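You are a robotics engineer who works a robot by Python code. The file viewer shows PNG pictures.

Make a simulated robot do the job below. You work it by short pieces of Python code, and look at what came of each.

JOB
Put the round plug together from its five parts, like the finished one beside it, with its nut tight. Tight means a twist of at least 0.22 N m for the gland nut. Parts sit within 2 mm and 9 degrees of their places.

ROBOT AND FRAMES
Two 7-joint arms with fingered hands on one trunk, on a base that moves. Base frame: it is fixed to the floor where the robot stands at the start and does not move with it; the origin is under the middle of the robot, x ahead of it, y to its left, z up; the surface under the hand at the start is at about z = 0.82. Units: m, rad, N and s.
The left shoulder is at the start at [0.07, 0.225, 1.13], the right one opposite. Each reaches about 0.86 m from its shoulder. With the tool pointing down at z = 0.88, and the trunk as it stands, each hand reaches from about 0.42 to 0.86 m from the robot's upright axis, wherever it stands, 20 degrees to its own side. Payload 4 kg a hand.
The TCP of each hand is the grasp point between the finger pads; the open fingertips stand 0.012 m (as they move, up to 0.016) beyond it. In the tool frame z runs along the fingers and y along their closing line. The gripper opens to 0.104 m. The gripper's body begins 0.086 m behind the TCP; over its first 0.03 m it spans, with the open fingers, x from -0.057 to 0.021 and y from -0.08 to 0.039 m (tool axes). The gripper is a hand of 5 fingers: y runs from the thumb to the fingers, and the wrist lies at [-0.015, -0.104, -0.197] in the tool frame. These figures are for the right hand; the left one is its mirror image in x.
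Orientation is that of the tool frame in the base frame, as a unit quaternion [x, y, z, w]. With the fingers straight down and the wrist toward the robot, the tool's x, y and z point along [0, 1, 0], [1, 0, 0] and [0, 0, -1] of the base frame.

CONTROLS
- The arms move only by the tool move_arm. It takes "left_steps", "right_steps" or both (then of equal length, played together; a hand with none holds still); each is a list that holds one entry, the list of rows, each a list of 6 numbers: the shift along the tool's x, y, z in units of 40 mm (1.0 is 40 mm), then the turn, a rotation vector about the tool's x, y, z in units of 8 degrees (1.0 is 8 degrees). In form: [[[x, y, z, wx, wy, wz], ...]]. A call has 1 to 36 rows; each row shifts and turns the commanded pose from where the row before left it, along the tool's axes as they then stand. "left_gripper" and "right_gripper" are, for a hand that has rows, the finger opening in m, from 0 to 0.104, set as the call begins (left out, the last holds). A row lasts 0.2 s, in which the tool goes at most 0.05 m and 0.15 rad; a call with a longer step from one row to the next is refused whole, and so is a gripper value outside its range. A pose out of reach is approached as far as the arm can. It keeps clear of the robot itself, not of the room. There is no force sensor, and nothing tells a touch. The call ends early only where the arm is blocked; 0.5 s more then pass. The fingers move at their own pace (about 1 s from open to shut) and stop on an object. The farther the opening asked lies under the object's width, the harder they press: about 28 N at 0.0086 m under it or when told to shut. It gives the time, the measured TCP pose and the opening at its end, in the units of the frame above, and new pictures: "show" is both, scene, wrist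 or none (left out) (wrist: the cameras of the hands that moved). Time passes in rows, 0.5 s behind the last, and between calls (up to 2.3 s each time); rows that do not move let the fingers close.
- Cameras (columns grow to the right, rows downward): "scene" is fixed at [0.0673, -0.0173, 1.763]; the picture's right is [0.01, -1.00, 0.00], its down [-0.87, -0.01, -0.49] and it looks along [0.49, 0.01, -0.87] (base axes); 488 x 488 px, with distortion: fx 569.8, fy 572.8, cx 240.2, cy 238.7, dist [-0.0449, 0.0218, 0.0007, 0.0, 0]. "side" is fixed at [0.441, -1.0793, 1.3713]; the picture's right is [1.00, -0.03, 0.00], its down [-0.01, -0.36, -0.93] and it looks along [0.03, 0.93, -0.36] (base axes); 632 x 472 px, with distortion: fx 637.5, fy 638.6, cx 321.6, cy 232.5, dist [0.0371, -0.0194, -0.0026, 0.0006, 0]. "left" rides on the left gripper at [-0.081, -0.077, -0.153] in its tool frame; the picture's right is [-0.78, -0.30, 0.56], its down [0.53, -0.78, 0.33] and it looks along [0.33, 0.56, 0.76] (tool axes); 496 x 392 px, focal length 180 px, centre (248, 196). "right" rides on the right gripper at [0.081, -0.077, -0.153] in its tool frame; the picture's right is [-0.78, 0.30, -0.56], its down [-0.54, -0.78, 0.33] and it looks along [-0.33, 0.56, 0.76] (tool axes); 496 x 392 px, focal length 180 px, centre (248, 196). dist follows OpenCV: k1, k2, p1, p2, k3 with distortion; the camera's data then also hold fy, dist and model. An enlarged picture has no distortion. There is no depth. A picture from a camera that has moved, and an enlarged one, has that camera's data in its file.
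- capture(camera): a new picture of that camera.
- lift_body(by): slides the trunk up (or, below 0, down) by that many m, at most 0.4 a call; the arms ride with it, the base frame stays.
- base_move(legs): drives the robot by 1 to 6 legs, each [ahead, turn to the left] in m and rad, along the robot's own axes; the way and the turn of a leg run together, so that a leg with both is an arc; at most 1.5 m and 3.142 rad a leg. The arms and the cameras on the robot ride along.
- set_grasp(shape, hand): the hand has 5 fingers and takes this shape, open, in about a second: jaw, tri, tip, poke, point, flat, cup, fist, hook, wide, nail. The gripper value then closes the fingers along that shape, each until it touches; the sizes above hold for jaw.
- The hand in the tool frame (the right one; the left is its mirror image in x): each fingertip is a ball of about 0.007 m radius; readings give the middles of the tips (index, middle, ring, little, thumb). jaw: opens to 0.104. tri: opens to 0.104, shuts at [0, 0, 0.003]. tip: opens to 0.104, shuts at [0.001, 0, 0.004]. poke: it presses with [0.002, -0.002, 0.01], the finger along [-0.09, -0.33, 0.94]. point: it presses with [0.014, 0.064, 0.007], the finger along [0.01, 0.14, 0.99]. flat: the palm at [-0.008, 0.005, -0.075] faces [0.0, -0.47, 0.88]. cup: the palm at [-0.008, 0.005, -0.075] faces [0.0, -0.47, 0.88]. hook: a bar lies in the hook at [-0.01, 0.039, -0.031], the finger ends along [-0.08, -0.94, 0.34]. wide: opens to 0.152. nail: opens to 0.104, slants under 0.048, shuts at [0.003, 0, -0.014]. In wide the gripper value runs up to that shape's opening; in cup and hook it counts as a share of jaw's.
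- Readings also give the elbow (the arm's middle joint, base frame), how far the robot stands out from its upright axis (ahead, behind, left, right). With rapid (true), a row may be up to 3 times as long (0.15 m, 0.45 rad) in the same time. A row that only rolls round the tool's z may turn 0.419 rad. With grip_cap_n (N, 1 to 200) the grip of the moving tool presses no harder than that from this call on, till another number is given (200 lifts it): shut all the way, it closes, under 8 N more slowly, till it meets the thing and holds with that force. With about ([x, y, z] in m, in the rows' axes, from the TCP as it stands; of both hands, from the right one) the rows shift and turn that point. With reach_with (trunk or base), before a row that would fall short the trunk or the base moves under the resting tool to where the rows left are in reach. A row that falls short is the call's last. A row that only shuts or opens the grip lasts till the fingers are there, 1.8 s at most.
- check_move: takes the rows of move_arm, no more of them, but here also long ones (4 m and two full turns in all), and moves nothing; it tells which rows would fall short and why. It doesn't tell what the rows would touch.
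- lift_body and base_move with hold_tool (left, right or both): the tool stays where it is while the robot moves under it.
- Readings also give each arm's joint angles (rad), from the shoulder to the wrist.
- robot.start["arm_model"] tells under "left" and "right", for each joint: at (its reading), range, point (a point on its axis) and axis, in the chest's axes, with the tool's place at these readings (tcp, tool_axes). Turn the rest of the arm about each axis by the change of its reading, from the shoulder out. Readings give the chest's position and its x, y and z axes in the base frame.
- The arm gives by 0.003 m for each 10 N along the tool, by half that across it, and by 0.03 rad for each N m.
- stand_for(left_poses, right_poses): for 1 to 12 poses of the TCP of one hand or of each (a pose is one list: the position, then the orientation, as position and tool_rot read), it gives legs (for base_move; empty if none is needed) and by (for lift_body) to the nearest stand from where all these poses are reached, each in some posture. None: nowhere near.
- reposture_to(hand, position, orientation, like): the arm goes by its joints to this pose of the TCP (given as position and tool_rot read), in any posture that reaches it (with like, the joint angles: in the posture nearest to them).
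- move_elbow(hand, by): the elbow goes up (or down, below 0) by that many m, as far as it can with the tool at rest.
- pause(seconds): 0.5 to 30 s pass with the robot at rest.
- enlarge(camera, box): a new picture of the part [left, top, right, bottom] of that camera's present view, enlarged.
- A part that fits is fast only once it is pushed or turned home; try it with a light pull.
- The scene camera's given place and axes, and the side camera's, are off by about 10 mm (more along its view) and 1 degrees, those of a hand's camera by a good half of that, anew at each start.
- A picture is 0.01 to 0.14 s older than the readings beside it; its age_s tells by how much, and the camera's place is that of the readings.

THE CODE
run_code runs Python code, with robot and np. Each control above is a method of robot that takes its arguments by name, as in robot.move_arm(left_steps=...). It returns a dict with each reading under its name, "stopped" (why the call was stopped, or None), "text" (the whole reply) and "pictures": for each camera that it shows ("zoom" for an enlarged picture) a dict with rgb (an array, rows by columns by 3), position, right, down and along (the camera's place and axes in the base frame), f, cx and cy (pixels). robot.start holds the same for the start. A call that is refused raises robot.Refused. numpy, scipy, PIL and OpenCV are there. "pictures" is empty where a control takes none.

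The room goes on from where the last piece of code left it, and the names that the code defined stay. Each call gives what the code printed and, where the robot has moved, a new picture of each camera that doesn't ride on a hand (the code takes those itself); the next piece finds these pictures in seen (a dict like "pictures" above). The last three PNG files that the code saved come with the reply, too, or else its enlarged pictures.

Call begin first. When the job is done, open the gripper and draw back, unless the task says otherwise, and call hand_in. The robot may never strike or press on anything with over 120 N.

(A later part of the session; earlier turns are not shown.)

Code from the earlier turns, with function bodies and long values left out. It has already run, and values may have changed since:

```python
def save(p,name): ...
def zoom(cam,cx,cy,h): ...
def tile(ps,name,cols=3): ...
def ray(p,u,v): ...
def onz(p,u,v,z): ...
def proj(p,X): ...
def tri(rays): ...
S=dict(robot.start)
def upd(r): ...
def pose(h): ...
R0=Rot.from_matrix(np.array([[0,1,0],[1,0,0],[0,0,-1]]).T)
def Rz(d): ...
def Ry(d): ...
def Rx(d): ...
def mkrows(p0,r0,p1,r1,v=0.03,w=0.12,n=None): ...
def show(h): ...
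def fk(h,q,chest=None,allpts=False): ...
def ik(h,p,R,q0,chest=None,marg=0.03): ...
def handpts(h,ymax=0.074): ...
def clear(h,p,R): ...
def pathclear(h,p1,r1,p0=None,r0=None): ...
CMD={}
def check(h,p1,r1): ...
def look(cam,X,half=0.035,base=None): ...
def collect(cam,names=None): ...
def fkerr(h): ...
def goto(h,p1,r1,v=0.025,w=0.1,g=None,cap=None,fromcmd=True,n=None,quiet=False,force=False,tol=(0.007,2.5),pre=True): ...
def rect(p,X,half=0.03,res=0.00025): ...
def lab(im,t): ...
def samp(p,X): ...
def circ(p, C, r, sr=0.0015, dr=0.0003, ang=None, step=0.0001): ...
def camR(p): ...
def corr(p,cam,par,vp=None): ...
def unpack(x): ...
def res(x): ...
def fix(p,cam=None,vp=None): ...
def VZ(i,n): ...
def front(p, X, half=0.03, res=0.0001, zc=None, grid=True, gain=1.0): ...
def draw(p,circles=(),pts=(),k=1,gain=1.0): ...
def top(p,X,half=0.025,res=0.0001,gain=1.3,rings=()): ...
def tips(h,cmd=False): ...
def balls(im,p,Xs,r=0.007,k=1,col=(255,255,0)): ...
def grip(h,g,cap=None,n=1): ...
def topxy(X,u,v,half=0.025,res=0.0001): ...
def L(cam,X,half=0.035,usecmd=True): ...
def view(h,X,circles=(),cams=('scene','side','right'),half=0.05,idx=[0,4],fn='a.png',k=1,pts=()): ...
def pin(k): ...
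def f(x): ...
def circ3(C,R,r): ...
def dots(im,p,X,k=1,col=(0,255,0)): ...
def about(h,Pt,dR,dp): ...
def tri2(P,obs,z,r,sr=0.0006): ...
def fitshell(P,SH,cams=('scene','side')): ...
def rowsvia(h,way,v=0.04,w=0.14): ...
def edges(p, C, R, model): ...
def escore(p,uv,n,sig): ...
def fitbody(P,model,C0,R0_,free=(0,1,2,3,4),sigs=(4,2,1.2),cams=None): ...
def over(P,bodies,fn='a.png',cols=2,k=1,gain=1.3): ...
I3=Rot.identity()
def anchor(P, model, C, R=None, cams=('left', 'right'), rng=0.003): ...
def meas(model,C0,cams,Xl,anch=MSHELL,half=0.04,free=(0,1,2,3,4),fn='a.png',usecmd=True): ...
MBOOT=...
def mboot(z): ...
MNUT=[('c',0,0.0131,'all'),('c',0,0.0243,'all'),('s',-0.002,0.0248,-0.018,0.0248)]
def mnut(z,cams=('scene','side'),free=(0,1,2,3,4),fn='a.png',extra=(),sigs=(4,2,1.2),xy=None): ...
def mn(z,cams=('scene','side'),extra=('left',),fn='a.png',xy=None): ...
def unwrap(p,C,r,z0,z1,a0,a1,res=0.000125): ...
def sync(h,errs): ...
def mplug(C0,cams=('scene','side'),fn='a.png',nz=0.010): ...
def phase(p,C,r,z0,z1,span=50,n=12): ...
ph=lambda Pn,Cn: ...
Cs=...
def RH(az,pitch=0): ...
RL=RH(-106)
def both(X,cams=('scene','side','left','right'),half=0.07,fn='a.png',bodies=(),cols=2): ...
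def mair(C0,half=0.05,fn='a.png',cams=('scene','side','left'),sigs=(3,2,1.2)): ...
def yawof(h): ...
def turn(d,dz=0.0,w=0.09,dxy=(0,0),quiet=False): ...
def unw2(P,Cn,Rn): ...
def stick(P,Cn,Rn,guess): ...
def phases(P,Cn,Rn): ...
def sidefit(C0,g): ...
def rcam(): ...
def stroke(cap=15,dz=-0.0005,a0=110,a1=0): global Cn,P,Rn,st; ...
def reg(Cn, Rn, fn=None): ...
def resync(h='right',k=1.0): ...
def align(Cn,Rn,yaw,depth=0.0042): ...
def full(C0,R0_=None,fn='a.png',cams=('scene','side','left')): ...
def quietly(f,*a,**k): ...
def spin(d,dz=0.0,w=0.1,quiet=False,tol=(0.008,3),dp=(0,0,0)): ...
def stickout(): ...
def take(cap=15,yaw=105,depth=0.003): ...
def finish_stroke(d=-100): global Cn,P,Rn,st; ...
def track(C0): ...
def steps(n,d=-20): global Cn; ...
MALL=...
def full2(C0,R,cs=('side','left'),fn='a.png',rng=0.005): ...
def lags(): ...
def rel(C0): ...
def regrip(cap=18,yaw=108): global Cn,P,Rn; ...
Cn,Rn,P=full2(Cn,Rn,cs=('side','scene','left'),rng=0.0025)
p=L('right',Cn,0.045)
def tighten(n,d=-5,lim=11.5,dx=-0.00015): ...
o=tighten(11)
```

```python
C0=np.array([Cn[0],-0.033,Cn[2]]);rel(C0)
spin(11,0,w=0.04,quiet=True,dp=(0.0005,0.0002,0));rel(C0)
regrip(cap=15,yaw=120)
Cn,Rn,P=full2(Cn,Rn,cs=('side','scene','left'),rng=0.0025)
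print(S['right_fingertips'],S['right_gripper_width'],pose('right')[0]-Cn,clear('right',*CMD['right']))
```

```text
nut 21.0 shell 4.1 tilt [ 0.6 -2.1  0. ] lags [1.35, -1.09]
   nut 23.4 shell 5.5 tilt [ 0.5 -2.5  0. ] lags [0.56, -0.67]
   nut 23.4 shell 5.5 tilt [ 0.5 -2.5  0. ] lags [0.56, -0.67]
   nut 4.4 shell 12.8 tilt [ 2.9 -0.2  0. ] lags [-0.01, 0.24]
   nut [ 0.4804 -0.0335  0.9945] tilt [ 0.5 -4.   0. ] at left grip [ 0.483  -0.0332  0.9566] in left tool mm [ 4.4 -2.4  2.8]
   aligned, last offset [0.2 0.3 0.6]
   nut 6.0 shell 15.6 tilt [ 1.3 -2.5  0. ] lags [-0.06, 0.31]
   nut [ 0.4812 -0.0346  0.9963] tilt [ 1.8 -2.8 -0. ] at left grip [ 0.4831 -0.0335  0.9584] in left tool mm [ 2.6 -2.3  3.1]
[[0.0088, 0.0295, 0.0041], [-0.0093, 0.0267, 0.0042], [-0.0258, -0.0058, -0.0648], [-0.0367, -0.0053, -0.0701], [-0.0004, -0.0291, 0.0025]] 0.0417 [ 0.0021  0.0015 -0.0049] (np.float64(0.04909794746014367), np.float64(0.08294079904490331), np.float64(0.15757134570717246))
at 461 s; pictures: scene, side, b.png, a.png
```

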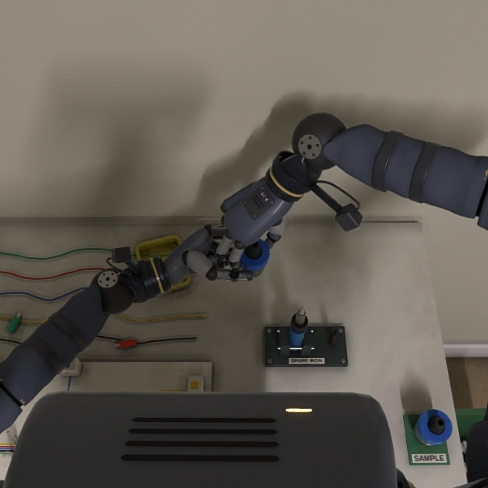

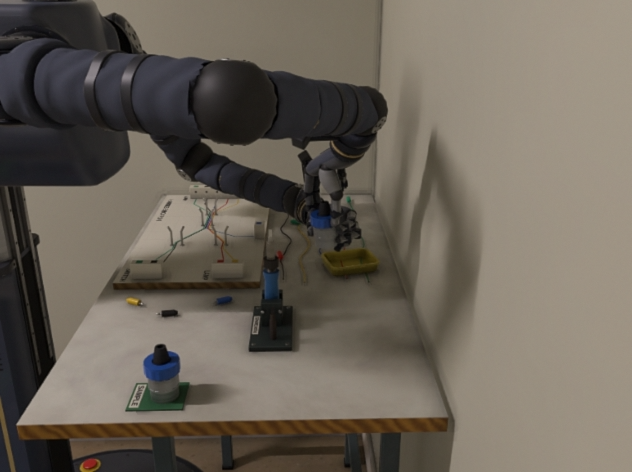

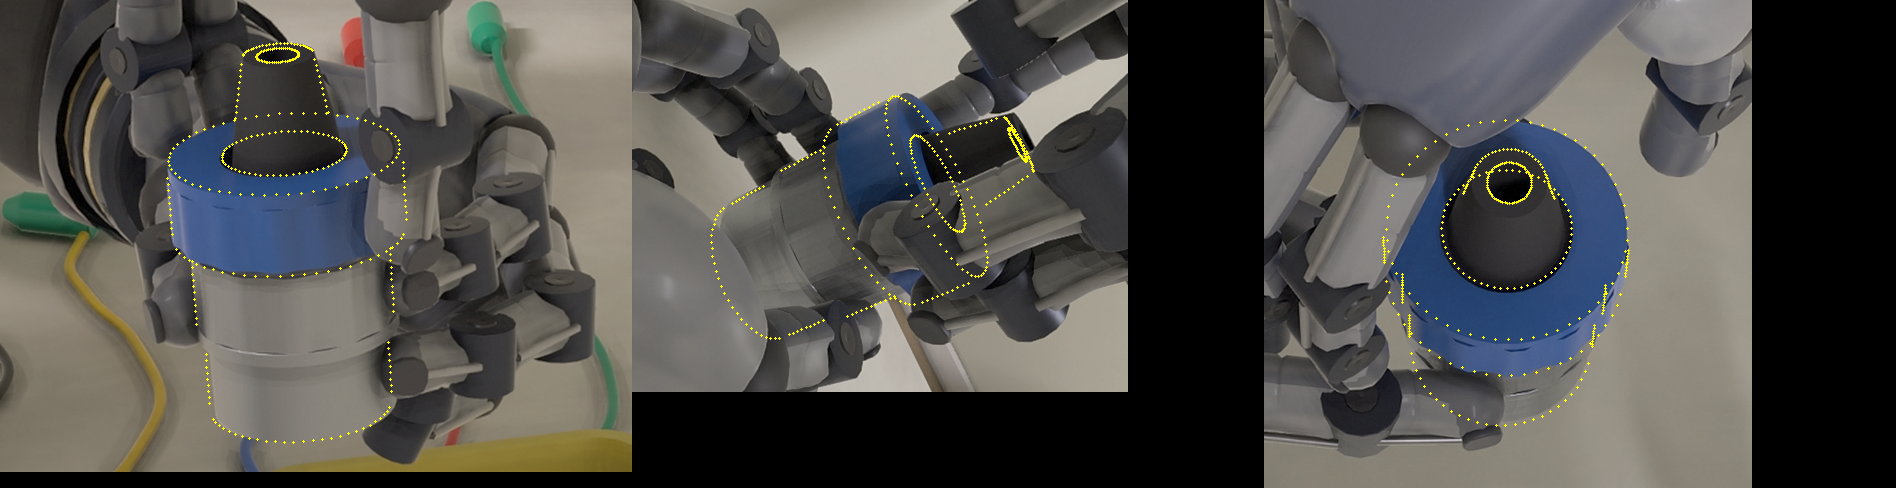

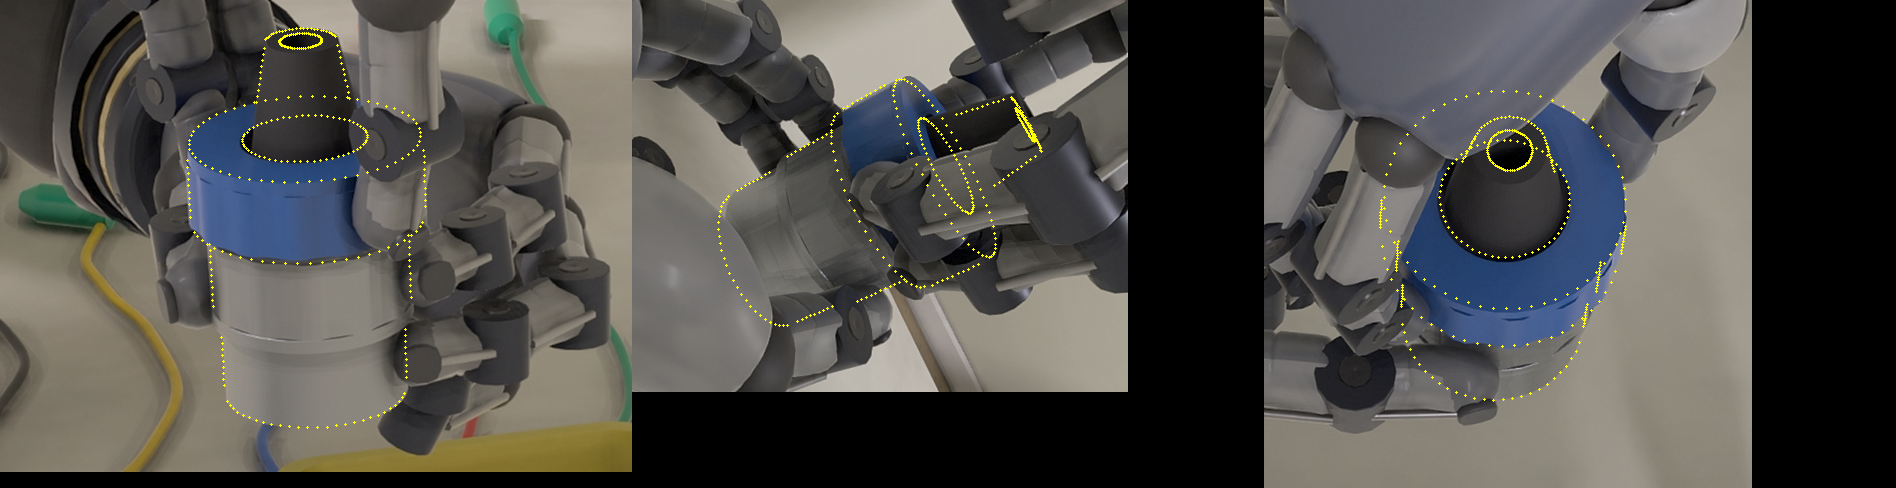

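```python
grip('left',0.072,None,4)
p,R=CMD['right']
goto('right',p+[0.002,-0.02,0.002],R,v=0.005)
goto('right',p+[0.012,-0.065,0.002],Rz(115)*R0,v=0.008,w=0.04)
resync('left')
goto('left',[0.47,0.08,1.0],RL,v=0.02)
DEST=np.array([0.555,-0.152])
Rd=Rz(76)*R0
goto('right',[0.53,-0.15,0.97],Rd,v=0.01,w=0.06);resync()
print(clear('right',np.r_[DEST,0.874],Rd))
goto('right',np.r_[DEST,0.895],Rd,v=0.008,force=True);resync()
def full3(C0,R=I3,cs=('side','scene'),fn='a.png',rng=0.00375):
    P={c:L(c,np.array(C0)-[0,0,0.018],0.052) for c in cs};M=MALL
    sc_=lambda C,R,sg:sum(escore(P[c],*edges(P[c],C,R,M),sg) for c in cs)
    g=np.arange(-rng,rng+1e-4,0.00125)
    cand=sorted(((sc_(np.array(C0)+[a,b,c],R,3),a,b,c) for a in g for b in g for c in g),reverse=True)[:5];best=None
    for _,a,b,c in cand:
        C,R2=fitbody(P,M,np.array(C0)+[a,b,c],R,sigs=(3,2,1.2),cams=cs);s=sc_(C,R2,1.2)
        if best is None or s>best[0]: best=(s,C,R2)
    _,C,R=best;print('   nut',C,'tilt',R.as_rotvec(degrees=True).round(1),'foot',C+R.apply([0,0,-0.058]))
    over(P,[(M,C,R)],fn,cols=len(P),gain=1.4);return C,R,P
Cn,Rn,P=full3(np.r_[DEST,0.8995]+[-0.001,0,0])
```

```text
grip 0.0735 [[-0.0092, 0.0423, 0.005], [0.0099, 0.0433, 0.0044], [0.0001, -0.0445, 0.0027]] pos-cmd [-1.   1.1 -2.2]
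right at [ 0.4854 -0.0536  0.9931] err mm [ 0.6 -0.6 -1. ] deg [ 0.04  0.11 -0.06] w 0.0414 chest z 1.2524
right at [ 0.4965 -0.0992  0.9933] err mm [ 1.7 -1.2 -0.8] deg [ 0.19 -0.31 -0.04] w 0.0414 chest z 1.2506
left at [0.4697 0.0806 1.0032] err mm [-0.3  0.6  3.2] deg [0.29 0.02 0.42] w 0.0735 chest z 1.2506
right at [ 0.5315 -0.1515  0.9692] err mm [ 1.5 -1.5 -0.8] deg [ 0.11 -0.01  0.11] w 0.0415 chest z 1.2457
(np.float64(0.008820627601616726), np.float64(0.08675909200490035), np.float64(0.04300000000000004))
right at [ 0.5551 -0.1513  0.8946] err mm [ 0.1  0.7 -0.4] deg [0.01 0.11 0.22] w 0.0399 chest z 1.2399
   nut [ 0.5528 -0.151   0.8993] tilt [ 1.7 -0.4  0. ] foot [ 0.5532 -0.1493  0.8413]
at 473 s; pictures: scene, side, a.png
```

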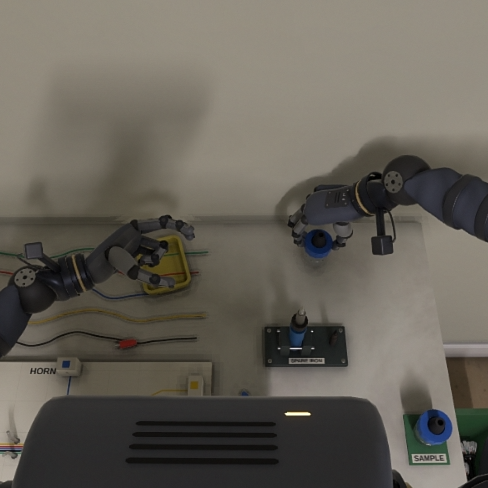

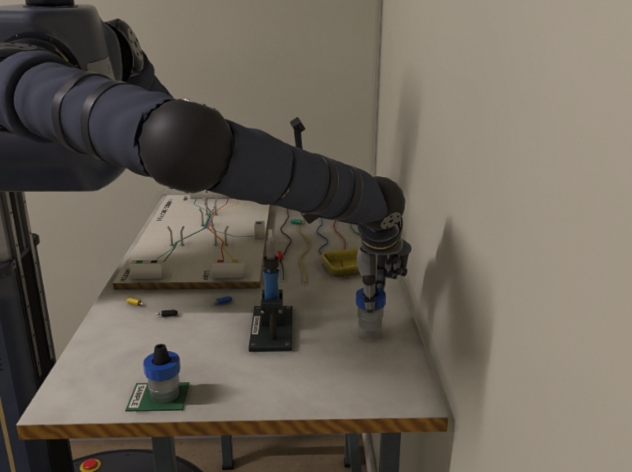

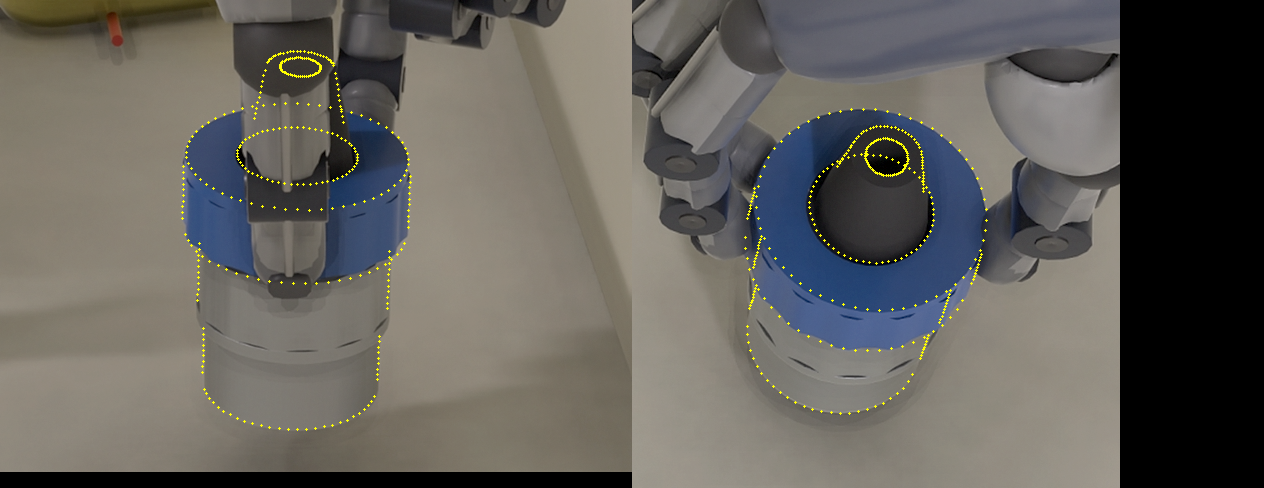

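```python
p1,R1=about('right',Cn,Rx(-1.6)*Ry(0.3),[0,0,-0.017]);goto('right',p1,R1,v=0.004,force=True)
Cn,Rn,P=full3(Cn-[0,0,0.017],rng=0.0025)
goto('right',CMD['right'][0]+[0,0,0.877-Cn[2]-0.0012],R1,v=0.0015,force=True)
Cn,Rn,P=full3(np.r_[Cn[:2],0.877],rng=0.0025)
```

```text
right at [ 0.5556 -0.1524  0.878 ] err mm [ 0.1 -0.1  0.1] deg [ 0.24 -0.13  0.22] w 0.0399 chest z 1.2399
   nut [ 0.5534 -0.1503  0.8832] tilt [ 0.3 -0.3  0. ] foot [ 0.5537 -0.15    0.8252]
right at [ 0.5537 -0.1516  0.8734] err mm [-1.8  0.7  3. ] deg [-0.12 -0.2   0.23] w 0.0399 chest z 1.2399
   nut [ 0.5523 -0.1508  0.8774] tilt [0.2 0.2 0. ] foot [ 0.5521 -0.1505  0.8194]
at 476 s; pictures: scene, side, a.png
```

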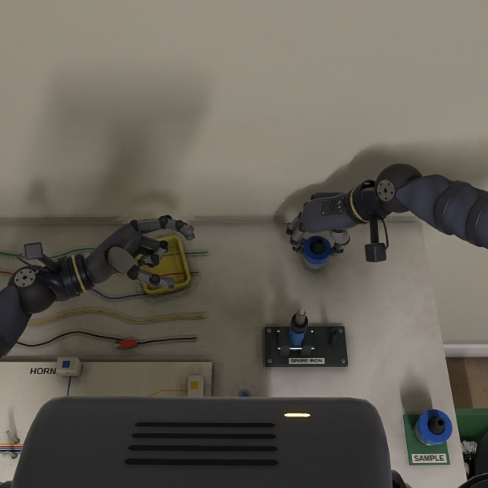

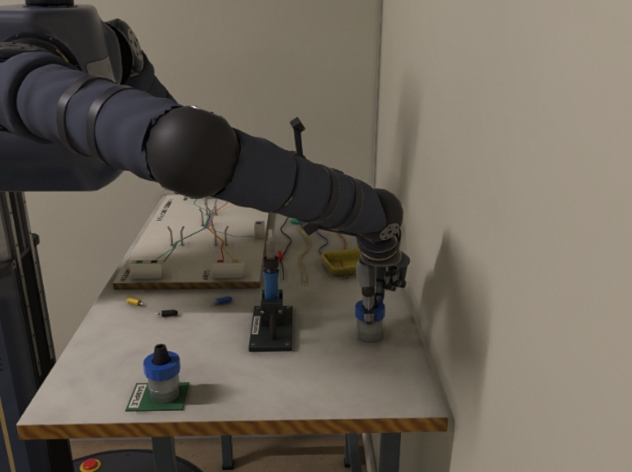

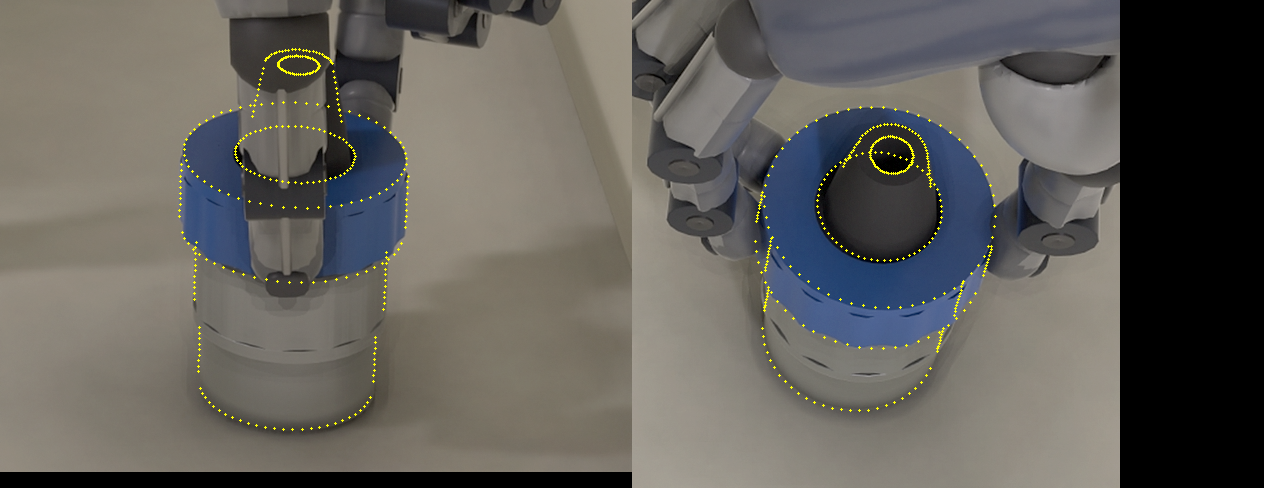

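```python
goto('right',CMD['right'][0]+[0,0,0.0008],R1,force=True)
grip('right',0.064,None,4)
goto('right',CMD['right'][0]+[0,0,0.045],R1,v=0.006,force=True)
goto('right',[0.50,-0.22,1.0],Rz(70)*R0,v=0.015,force=True);resync()
goto('right',[0.44,-0.40,1.13],Rz(40)*R0,g=0.1)
resync('left');goto('left',[0.45,0.28,1.12],Rz(-40)*R0,g=0.1,w=0.08)
upd(robot.pause(seconds=2))
Cn,Rn,P=full3(Cn,rng=0.0025,fn='b.png')
Cs2,Rs2,Ps=full3(Cs if abs(Cs[0]-0.2437)<0.01 else np.array([0.2437,-0.309,0.88]),rng=0.0025,fn='b.png')
for nm,PP,C in (('mine',P,Cn),('sample',Ps,Cs2)):
    Ct,_=fitbody(PP,MNUT,C,I3,free=(0,1,2),sigs=(1.2,));Cb,_=fitbody(PP,MBOOT[:2],C+[0,0,0.022],I3,free=(0,1,2),sigs=(2,1.2));print(nm,'nut top',Ct,'boot rel nut mm',((Cb-Ct)*1000).round(2))
tile([front(P['side'],Cn-[0,0,0.02],0.048,0.00016,gain=1.3),front(Ps['side'],Cs2-[0,0,0.02],0.048,0.00016,gain=1.3)],'b.png',2)
now=robot.capture(camera='scene')['pictures']['scene'];now2=robot.capture(camera='side')['pictures']['side']
tile([robot.start['pictures']['scene'],now,robot.start['pictures']['side'],now2],'a.png',2)
```

```text
right at [ 0.5537 -0.1516  0.8732] err mm [-1.8  0.7  2. ] deg [-0.12 -0.2   0.23] w 0.0399 chest z 1.2399
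grip 0.0663 [[0.0083, 0.0389, 0.004], [-0.0088, 0.0392, 0.0049], [-0.0001, -0.0399, 0.0025]] pos-cmd [-1.2  1.  -0.6]
right at [ 0.5532 -0.1509  0.9136] err mm [-2.3  1.4 -2.6] deg [-0.1  -0.09  0.22] w 0.0663 chest z 1.2478
right at [ 0.4974 -0.2193  1.0004] err mm [-2.6  0.7  0.4] deg [ 0.07 -0.25  0.19] w 0.0663 chest z 1.2463
right at [ 0.4411 -0.4007  1.1298] err mm [ 1.1 -0.7 -0.2] deg [ 0.16 -0.2  -0.05] w 0.0978 chest z 1.2484
left at [0.4515 0.2787 1.1198] err mm [ 1.5 -1.3 -0.2] deg [0.36 0.04 0.31] w 0.0975 chest z 1.2484
   nut [ 0.552 -0.151  0.877] tilt [0.7 1.  0. ] foot [ 0.551  -0.1503  0.819 ]
   nut [ 0.2438 -0.309   0.8801] tilt [ 0.2 -0.   0. ] foot [ 0.2438 -0.3087  0.8221]
mine nut top [ 0.5518 -0.1507  0.8767] boot rel nut mm [ 0.64 -0.67 22.15]
sample nut top [ 0.2437 -0.309   0.8799] boot rel nut mm [-0.01 -0.09 22.03]
at 491 s; pictures: scene, side, b.png, a.png
```

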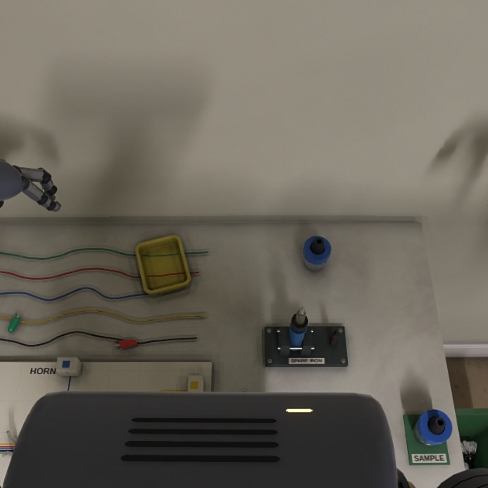

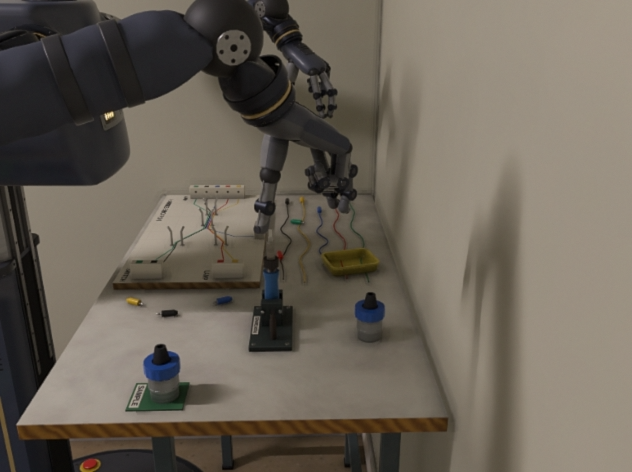

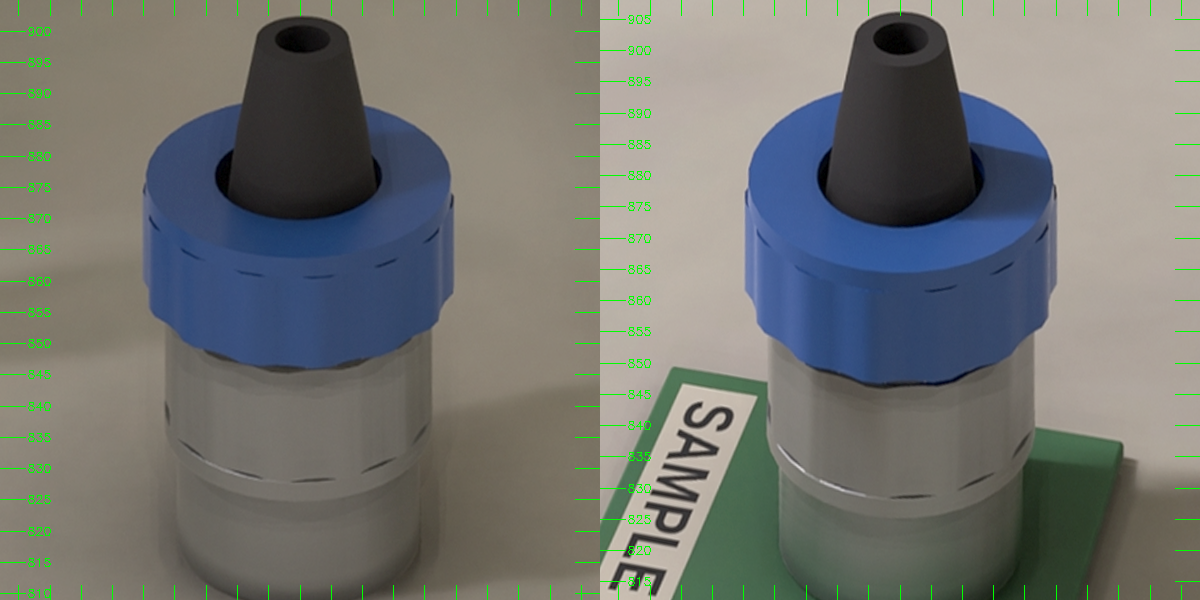

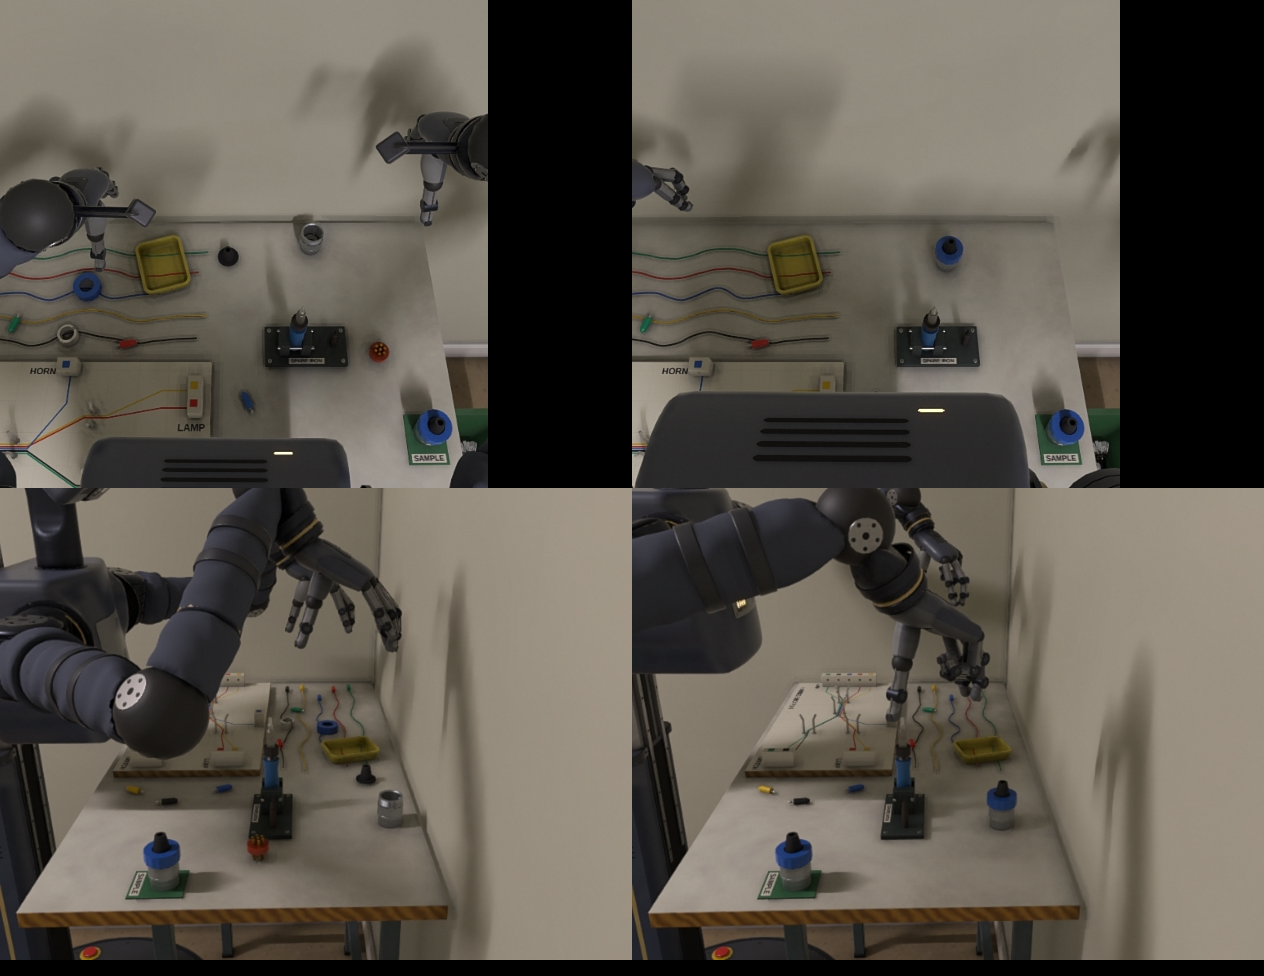

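Request:
hand_in()

```text
Handed in.
```

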